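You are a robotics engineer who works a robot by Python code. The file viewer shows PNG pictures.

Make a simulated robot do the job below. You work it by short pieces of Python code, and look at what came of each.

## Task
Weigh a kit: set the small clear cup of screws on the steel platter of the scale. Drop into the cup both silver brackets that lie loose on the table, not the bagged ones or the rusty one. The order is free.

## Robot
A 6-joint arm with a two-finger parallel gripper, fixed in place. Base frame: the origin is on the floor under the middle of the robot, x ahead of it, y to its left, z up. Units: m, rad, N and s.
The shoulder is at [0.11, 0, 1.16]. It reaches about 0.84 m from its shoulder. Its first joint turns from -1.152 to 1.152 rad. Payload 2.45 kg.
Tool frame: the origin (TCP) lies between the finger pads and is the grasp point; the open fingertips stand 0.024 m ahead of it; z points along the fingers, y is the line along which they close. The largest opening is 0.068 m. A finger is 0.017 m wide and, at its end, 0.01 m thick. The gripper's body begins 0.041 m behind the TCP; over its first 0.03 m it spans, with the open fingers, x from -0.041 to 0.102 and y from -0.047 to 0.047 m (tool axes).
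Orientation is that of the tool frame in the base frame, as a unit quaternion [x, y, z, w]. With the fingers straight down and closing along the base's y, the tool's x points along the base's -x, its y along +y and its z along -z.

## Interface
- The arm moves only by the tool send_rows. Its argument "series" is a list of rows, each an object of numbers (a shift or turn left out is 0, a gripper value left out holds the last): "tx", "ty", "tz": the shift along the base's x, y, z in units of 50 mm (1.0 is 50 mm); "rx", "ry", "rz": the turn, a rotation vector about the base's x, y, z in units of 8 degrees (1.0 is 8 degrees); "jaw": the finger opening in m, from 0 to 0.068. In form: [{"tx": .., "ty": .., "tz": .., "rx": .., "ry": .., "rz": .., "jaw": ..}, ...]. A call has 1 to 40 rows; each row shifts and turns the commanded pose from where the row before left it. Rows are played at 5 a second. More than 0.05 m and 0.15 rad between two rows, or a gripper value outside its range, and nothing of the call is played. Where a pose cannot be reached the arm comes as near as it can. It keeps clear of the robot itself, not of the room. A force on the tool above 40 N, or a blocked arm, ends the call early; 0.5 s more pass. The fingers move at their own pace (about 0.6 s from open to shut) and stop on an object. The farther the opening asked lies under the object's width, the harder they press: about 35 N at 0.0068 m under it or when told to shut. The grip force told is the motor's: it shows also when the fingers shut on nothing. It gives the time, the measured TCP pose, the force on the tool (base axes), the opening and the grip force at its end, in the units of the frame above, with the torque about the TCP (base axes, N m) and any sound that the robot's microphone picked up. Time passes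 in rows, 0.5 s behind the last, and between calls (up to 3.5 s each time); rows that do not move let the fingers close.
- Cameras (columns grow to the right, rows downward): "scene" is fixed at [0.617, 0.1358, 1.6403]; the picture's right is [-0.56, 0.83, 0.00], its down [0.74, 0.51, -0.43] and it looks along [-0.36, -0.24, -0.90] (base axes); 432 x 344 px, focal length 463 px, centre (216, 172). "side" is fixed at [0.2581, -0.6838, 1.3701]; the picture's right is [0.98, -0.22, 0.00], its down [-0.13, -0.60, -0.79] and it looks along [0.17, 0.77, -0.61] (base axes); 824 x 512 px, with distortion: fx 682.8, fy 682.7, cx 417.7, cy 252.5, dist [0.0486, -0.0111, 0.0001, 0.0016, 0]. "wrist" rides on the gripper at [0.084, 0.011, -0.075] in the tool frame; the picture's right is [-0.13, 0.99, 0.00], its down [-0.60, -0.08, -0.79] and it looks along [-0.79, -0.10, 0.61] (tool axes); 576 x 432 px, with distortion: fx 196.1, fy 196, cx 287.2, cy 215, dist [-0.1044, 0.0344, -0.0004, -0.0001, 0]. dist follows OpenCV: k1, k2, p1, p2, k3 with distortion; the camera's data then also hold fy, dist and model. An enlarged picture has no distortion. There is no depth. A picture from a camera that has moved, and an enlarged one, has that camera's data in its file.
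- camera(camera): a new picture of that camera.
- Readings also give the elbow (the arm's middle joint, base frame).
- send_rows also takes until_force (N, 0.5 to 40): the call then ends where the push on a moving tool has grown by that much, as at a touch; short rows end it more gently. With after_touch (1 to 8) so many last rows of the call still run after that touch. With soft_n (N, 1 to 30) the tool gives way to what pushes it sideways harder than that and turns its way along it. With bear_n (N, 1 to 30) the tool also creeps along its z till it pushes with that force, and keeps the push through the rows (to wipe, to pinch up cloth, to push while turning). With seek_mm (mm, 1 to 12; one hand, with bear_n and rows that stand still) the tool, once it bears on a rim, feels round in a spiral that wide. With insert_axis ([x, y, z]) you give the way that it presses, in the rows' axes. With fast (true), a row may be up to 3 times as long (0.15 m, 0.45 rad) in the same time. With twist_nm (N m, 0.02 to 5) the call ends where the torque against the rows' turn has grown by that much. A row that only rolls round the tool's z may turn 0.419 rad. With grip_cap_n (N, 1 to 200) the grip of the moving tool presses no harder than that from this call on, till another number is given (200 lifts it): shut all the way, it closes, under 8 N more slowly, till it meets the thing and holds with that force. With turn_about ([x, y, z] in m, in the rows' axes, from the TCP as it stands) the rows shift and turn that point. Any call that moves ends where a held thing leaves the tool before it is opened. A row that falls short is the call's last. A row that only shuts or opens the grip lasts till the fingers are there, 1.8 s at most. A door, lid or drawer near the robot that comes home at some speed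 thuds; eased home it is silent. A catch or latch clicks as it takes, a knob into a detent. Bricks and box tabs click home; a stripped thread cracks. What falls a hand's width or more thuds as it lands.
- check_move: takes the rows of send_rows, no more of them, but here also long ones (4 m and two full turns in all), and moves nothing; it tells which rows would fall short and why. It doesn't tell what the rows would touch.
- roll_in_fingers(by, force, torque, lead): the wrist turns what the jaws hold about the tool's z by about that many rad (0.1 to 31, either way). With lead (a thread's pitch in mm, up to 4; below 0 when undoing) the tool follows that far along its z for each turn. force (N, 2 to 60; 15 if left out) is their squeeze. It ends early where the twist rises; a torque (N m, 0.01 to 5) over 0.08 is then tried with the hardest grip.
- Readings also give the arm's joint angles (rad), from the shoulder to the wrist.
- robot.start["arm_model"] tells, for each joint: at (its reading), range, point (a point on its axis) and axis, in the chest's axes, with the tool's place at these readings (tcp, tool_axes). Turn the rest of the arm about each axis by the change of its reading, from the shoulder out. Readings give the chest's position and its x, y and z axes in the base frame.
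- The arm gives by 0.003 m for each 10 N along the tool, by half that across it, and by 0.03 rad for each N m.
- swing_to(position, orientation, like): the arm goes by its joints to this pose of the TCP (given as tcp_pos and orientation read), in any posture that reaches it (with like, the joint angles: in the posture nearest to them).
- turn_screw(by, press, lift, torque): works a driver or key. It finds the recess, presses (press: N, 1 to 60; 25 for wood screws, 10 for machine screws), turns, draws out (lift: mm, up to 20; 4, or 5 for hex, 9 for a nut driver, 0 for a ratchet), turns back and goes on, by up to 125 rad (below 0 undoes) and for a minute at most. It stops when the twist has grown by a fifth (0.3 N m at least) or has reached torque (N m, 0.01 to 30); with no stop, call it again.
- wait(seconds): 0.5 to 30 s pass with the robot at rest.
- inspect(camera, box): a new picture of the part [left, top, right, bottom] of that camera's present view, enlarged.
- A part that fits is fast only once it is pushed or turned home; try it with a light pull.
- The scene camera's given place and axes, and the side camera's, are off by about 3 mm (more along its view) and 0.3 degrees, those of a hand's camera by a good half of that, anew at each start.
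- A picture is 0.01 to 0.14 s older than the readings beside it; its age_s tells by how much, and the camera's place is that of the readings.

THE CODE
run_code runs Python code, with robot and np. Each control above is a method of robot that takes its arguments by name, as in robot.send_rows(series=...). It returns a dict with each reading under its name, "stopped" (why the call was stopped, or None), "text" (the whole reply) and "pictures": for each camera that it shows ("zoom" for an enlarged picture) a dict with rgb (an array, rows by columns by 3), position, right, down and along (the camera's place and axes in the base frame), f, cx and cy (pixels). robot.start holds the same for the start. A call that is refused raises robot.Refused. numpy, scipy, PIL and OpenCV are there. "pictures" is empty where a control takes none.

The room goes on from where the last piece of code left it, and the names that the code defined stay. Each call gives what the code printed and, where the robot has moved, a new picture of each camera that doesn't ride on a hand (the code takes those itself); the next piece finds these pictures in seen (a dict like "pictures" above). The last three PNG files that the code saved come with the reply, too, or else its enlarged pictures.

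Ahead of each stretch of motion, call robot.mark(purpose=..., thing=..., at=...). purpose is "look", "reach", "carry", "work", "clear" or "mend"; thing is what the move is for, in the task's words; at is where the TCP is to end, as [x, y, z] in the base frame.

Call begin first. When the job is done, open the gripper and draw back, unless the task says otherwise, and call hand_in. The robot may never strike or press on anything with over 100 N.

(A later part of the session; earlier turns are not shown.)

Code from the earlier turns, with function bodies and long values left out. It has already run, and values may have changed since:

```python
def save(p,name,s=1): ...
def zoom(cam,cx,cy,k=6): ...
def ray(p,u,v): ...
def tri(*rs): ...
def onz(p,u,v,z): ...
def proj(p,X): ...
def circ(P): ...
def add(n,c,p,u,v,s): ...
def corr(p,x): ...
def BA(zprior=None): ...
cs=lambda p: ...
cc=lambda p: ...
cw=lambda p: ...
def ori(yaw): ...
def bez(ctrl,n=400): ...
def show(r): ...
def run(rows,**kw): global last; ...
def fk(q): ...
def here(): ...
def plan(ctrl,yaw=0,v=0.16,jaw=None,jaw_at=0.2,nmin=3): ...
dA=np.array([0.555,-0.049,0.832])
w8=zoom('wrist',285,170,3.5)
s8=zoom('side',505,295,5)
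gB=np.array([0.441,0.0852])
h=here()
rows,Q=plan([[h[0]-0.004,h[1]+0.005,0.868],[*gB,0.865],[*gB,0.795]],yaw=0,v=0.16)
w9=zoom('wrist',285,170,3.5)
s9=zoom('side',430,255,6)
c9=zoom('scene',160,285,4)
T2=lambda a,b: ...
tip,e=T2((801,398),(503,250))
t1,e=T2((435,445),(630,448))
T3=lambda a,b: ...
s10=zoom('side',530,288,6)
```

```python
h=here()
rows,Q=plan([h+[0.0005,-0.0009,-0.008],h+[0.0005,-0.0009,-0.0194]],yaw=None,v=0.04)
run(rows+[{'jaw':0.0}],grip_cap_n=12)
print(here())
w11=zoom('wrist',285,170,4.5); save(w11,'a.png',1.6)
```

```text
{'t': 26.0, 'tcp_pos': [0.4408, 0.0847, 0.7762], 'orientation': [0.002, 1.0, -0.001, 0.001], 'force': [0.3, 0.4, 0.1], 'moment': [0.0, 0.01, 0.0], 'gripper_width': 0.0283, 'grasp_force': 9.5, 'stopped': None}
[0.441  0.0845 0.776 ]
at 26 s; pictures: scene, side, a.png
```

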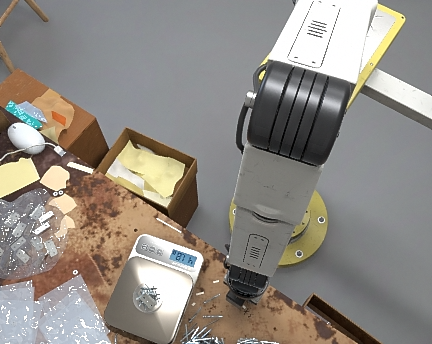

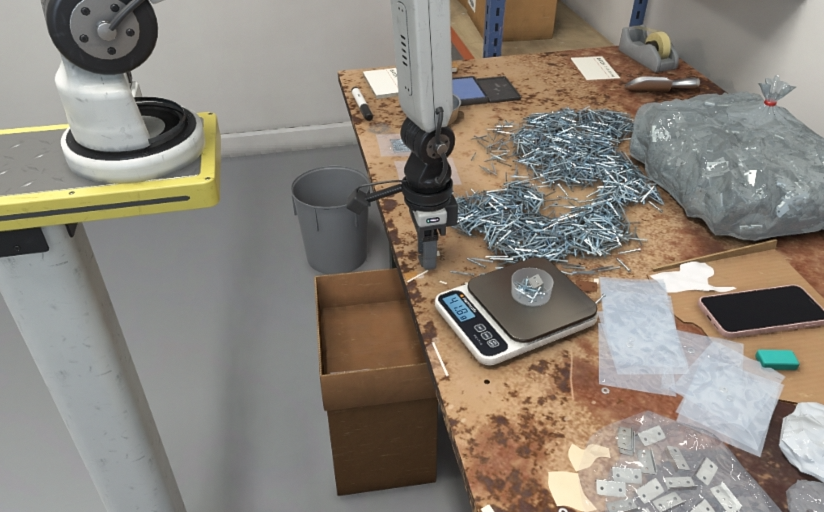

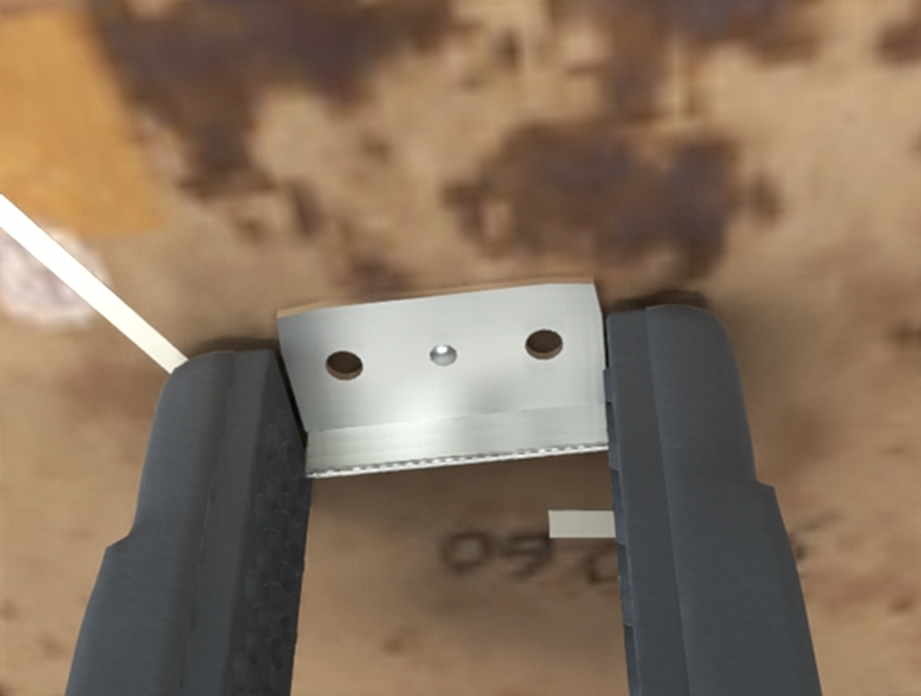

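```python
s12=zoom('side',505,295,5); save(s12,'b.png',1.5)
c12=zoom('scene',148,297,6); save(c12,'c.png',2.5)
```

```text
at 26 s; pictures: b.png, c.png
```

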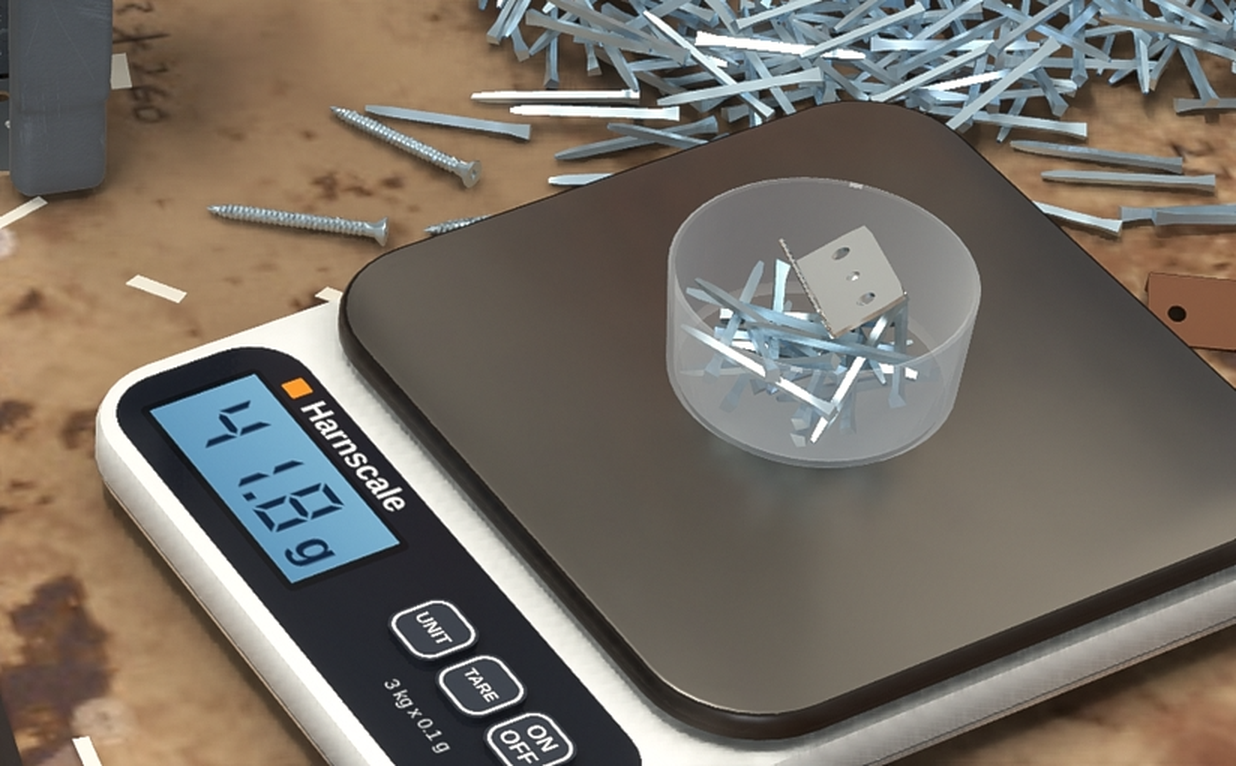

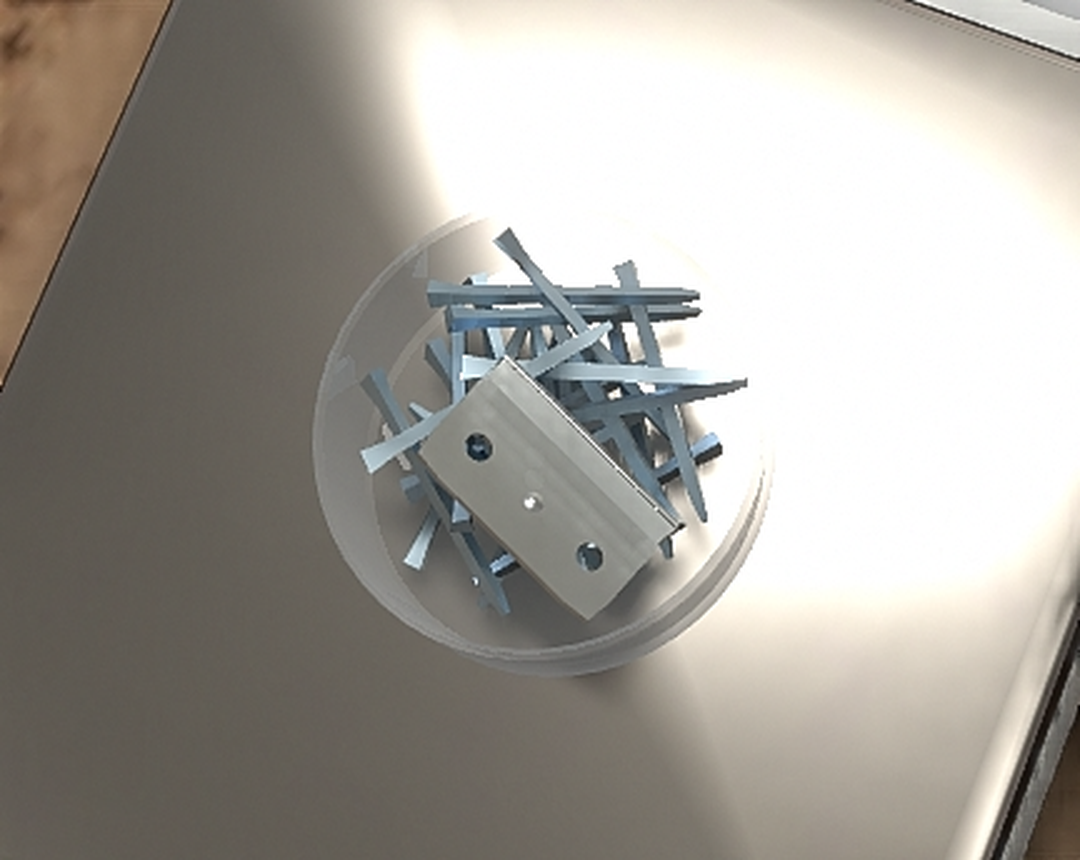

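```python
dB=np.array([0.5438,-0.048,0.8315])
robot.mark(purpose='carry',thing='second loose silver bracket',at=list(dB))
h=here()
rows,Q=plan([[h[0],h[1],0.875],[dB[0],dB[1],0.89],dB],yaw=-7,v=0.15)
run(rows)
print(here())
w13=zoom('wrist',285,180,3.5); save(w13,'a.png',2)
s13=zoom('side',525,285,6); save(s13,'b.png',1.5)
```

```text
{'t': 28.8, 'tcp_pos': [0.5437, -0.0492, 0.8313], 'orientation': [0.059, 0.998, 0.001, -0.002], 'force': [-0.7, -0.1, -0.2], 'moment': [-0.01, 0.02, 0.01], 'gripper_width': 0.0282, 'grasp_force': 10.2, 'stopped': None}
[ 0.5436 -0.0489  0.8312]
at 30 s; pictures: scene, side, a.png, b.png
```

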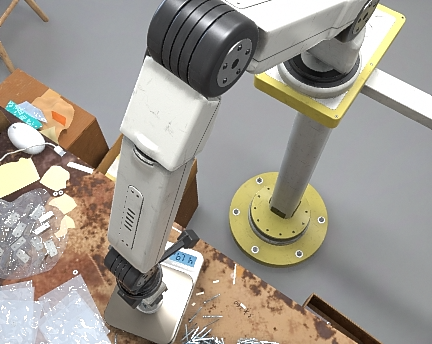

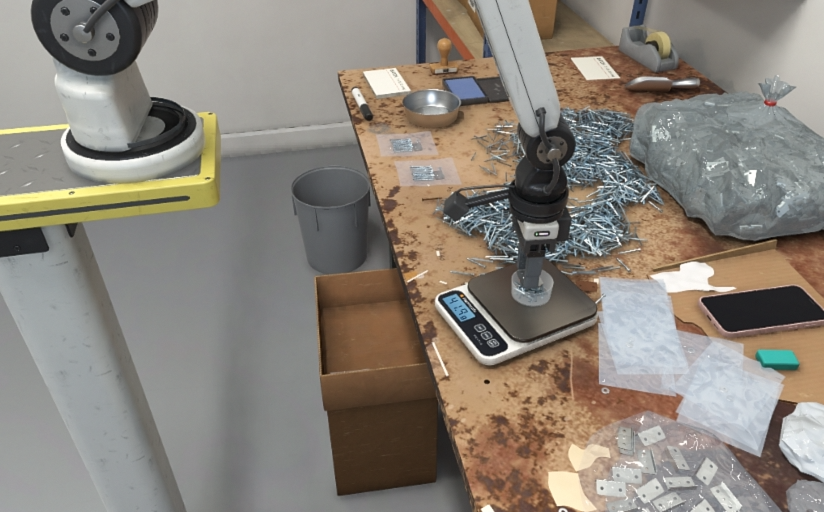

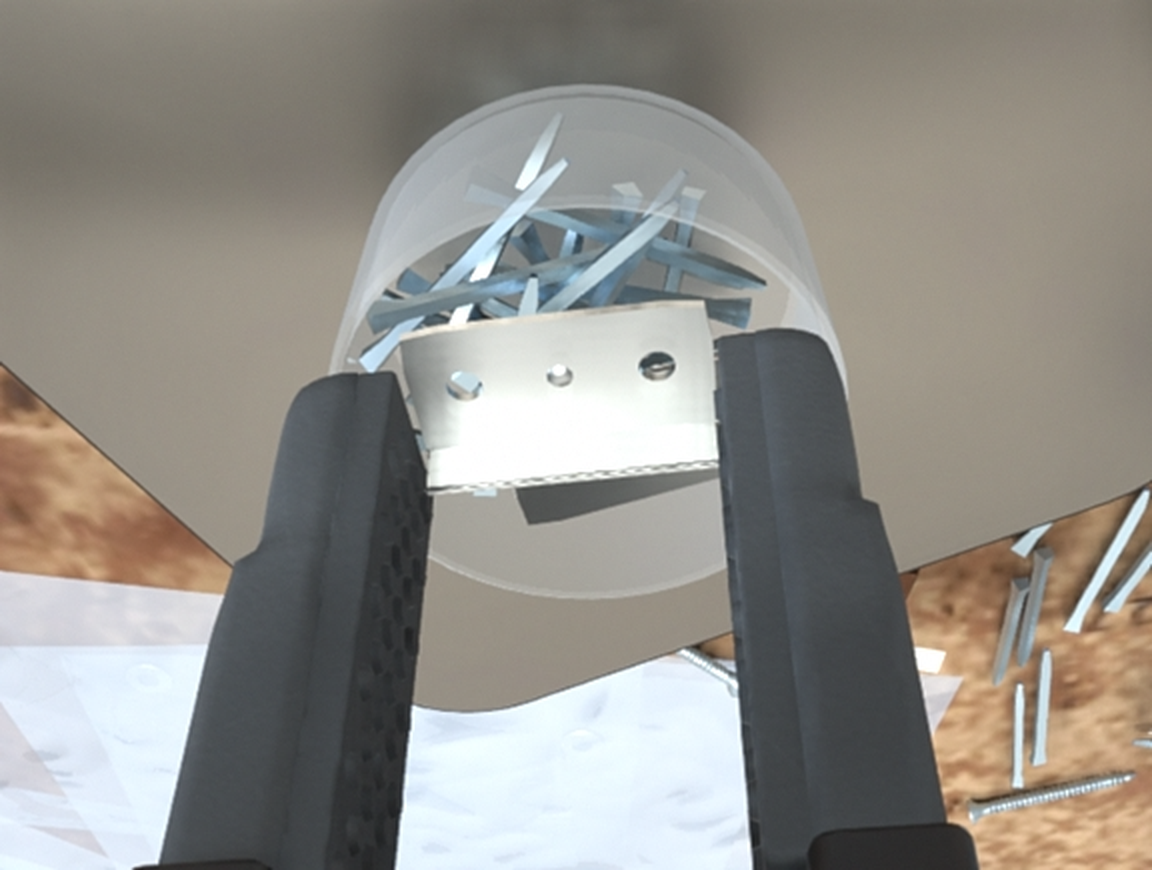

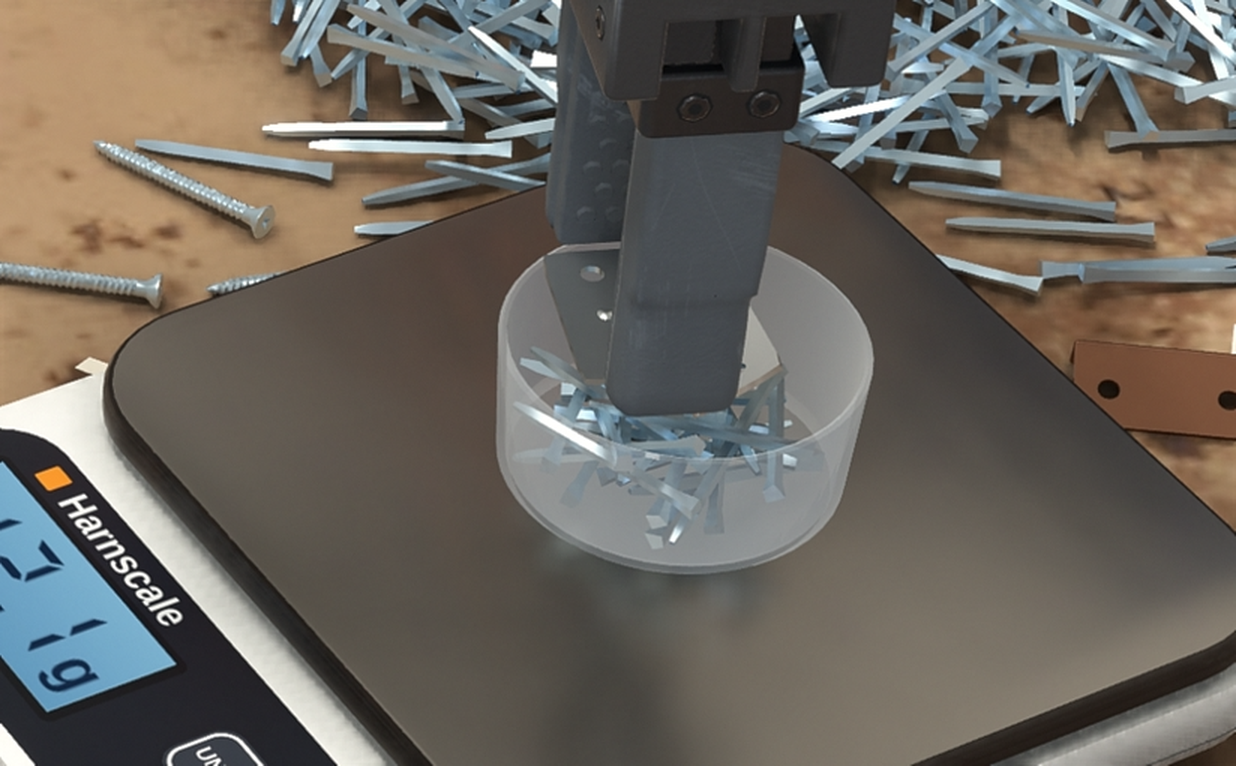

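```python
T2=lambda a,b:tri(ray(cw(w13),a[0]/2,a[1]/2),ray(cs(s13),b[0]/1.5,b[1]/1.5))
c1,e=T2((705,305),(543,256)); print(c1,e, T2((657,366),(592,273)),T2((559,376),(604,315)))
c2=onz(cw(w13),401/2,341/2,c1[2]); print(c2)
rw=[(590,198),(600,598),(435,552),(725,566),(420,255),(760,245),(820,315),(360,310)]
rs=[(499,325),(873,358),(700,463),(540,260),(800,262),(560,422),(820,435)]
for z in (0.802,0.803,0.804,0.805):
    a=circ([onz(cw(w13),u/2,v/2,z) for u,v in rw]); b=circ([onz(cs(s13),u/1.5,v/1.5,z) for u,v in rs])
    print(z,a,b,[round(float(np.linalg.norm(c[:2]-a[0])),4) for c in (c1,c2)])
```

```text
[ 0.5348 -0.0343  0.808 ] [0.00011358146119454331, 0.00011358146119445648] (array([ 0.5404, -0.0399,  0.8082]), [6.574224943921548e-05, 6.574224943919582e-05]) (array([ 0.5391, -0.0492,  0.8081]), [0.00023123445300201402, 0.00023123445300204666])
[ 0.5319 -0.0623  0.808 ]
0.802 (array([ 0.5516, -0.049 ]), np.float64(0.02648714452298355), np.float64(0.00029084451000337065)) (array([ 0.5512, -0.0508]), np.float64(0.02678171594060531), np.float64(0.00016012141934169366)) [0.0223, 0.0237]
0.803 (array([ 0.5507, -0.0488]), np.float64(0.026235913579823397), np.float64(0.0002880858456822747)) (array([ 0.5507, -0.0519]), np.float64(0.026734755972918713), np.float64(0.00015984065702264027)) [0.0215, 0.0231]
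0.804 (array([ 0.5499, -0.0486]), np.float64(0.0259846826366539), np.float64(0.00028532718136119927)) (array([ 0.5502, -0.0531]), np.float64(0.02668779600524734), np.float64(0.00015955989470360413)) [0.0207, 0.0226]
0.805 (array([ 0.549 , -0.0484]), np.float64(0.025733451693483355), np.float64(0.0002825685170400934)) (array([ 0.5497, -0.0542]), np.float64(0.026640836037583958), np.float64(0.00015927913238447512)) [0.02, 0.022]
at 30 s; pictures: none, as the robot has not moved
```

```python
robot.mark(purpose='clear',thing='second loose silver bracket',at=[0.46,-0.12,0.96])
run([{'jaw':0.043}])
w14=zoom('wrist',290,180,4.5); save(w14,'a.png',1.8)
s14=zoom('side',505,295,5); save(s14,'b.png',1.5)
```

```text
{'t': 30.2, 'tcp_pos': [0.5448, -0.0484, 0.8322], 'orientation': [0.059, 0.998, 0.001, -0.002], 'force': [0.1, -0.9, -0.4], 'moment': [0.0, -0.01, 0.01], 'gripper_width': 0.0434, 'grasp_force': 0.1, 'stopped': None}
at 31 s; pictures: scene, side, a.png, b.png
```

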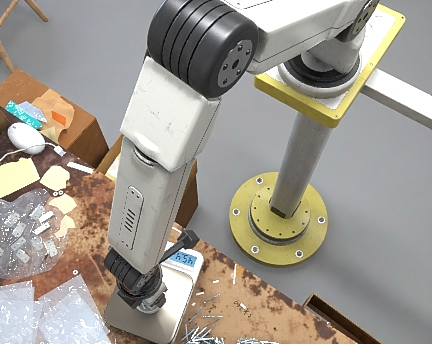

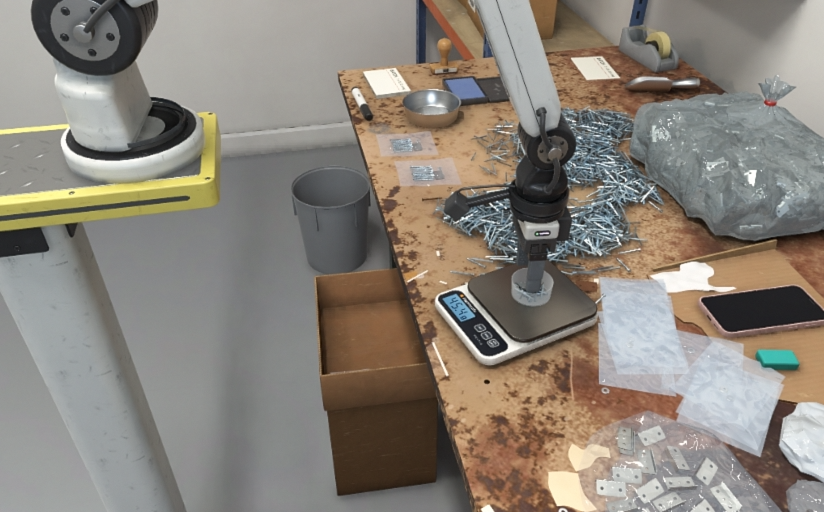

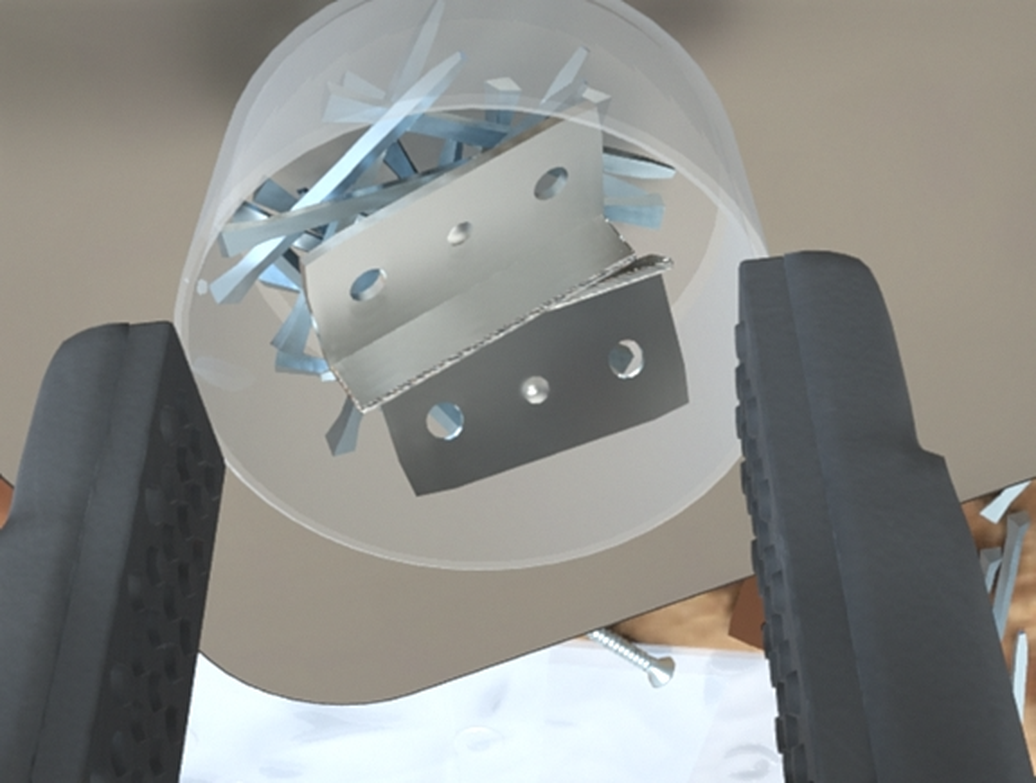

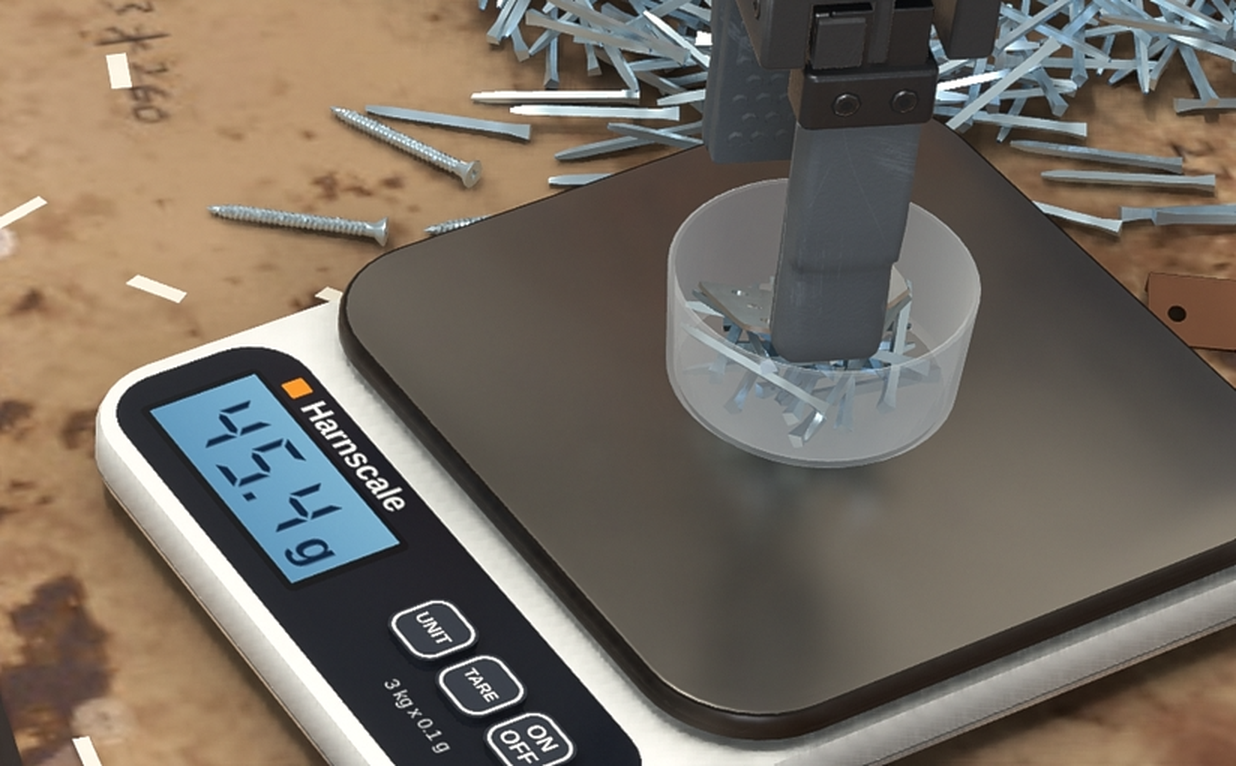

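```python
end=[0.45,-0.05,0.97]
robot.mark(purpose='clear',thing='cup with both silver brackets',at=end)
h=here()
rows,Q=plan([[h[0],h[1],0.92],end],yaw=None,v=0.2,jaw=0.068,jaw_at=0.25)
run(rows)
s15=zoom('side',510,305,4.5); save(s15,'b.png',1.5)
c15=zoom('scene',155,290,3.5); save(c15,'c.png',2.5)
s16=zoom('side',520,410,3); save(s16,'a.png',1.2)
```

```text
{'t': 33.0, 'tcp_pos': [0.4493, -0.0492, 0.9701], 'orientation': [0.059, 0.998, 0.001, -0.001], 'force': [-0.4, 0.7, 0.4], 'moment': [0.0, 0.01, 0.01], 'gripper_width': 0.0681, 'grasp_force': 0.0, 'stopped': None}
at 33 s; pictures: scene, side, b.png, c.png, a.png
```

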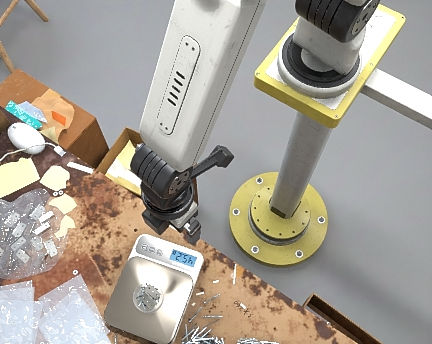

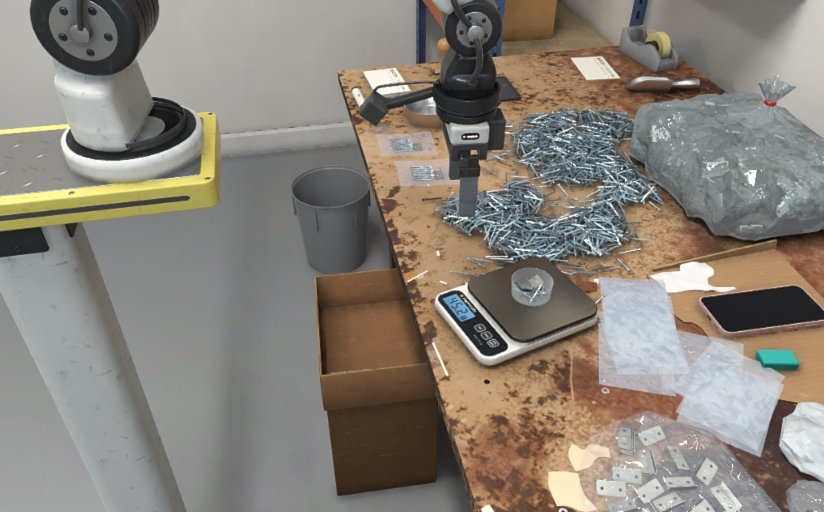

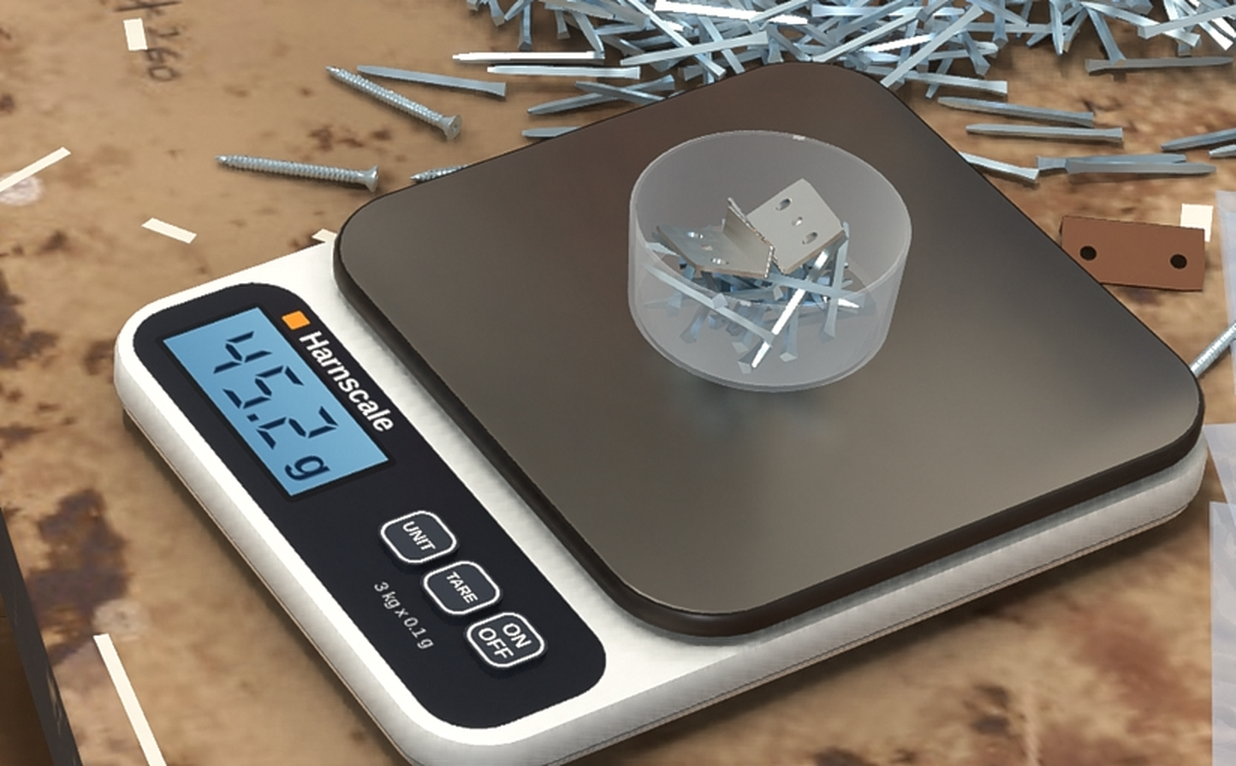

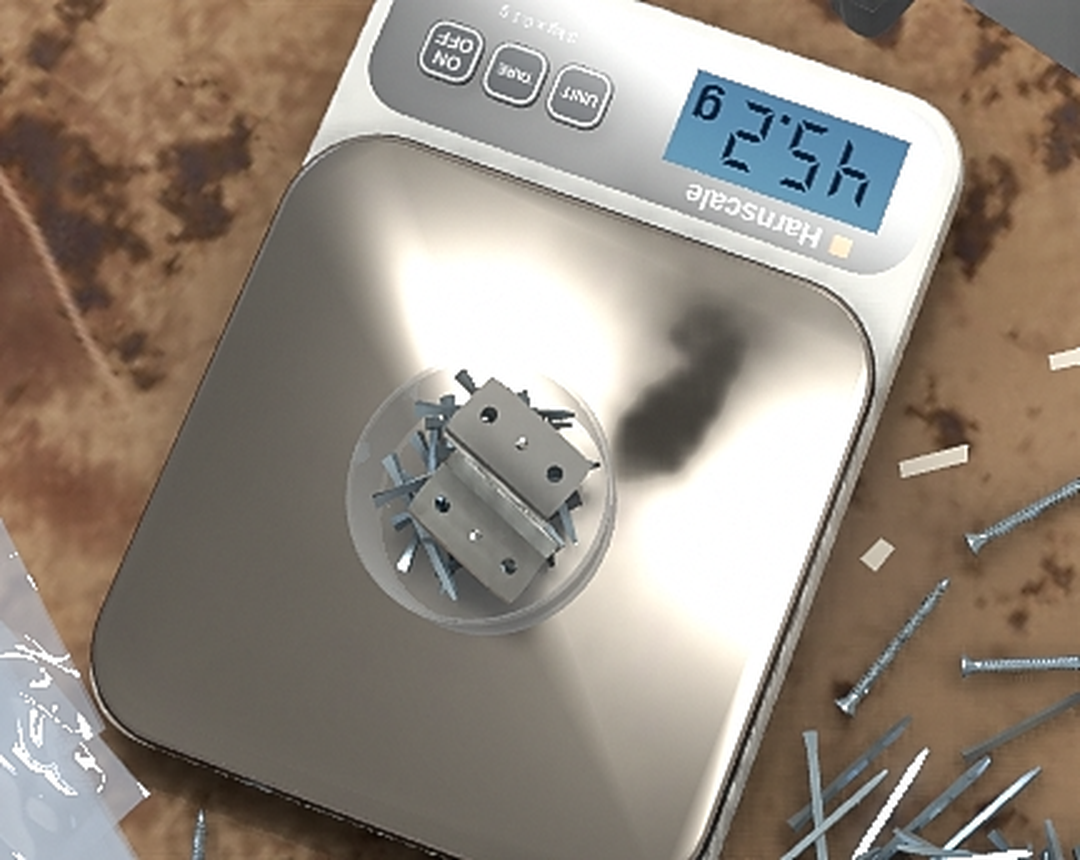

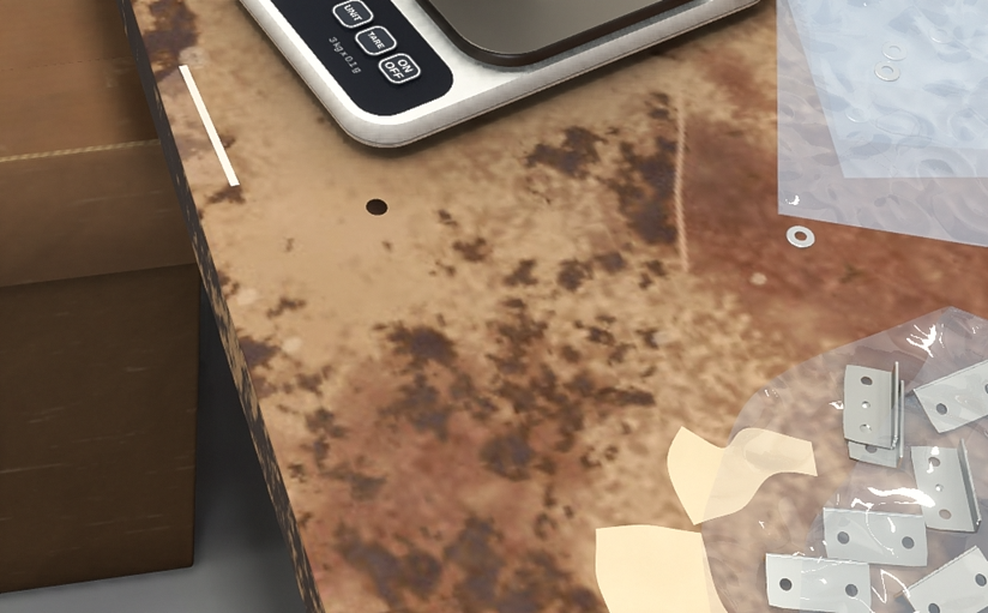

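Request:
hand_in()

```text
Handed in.
```

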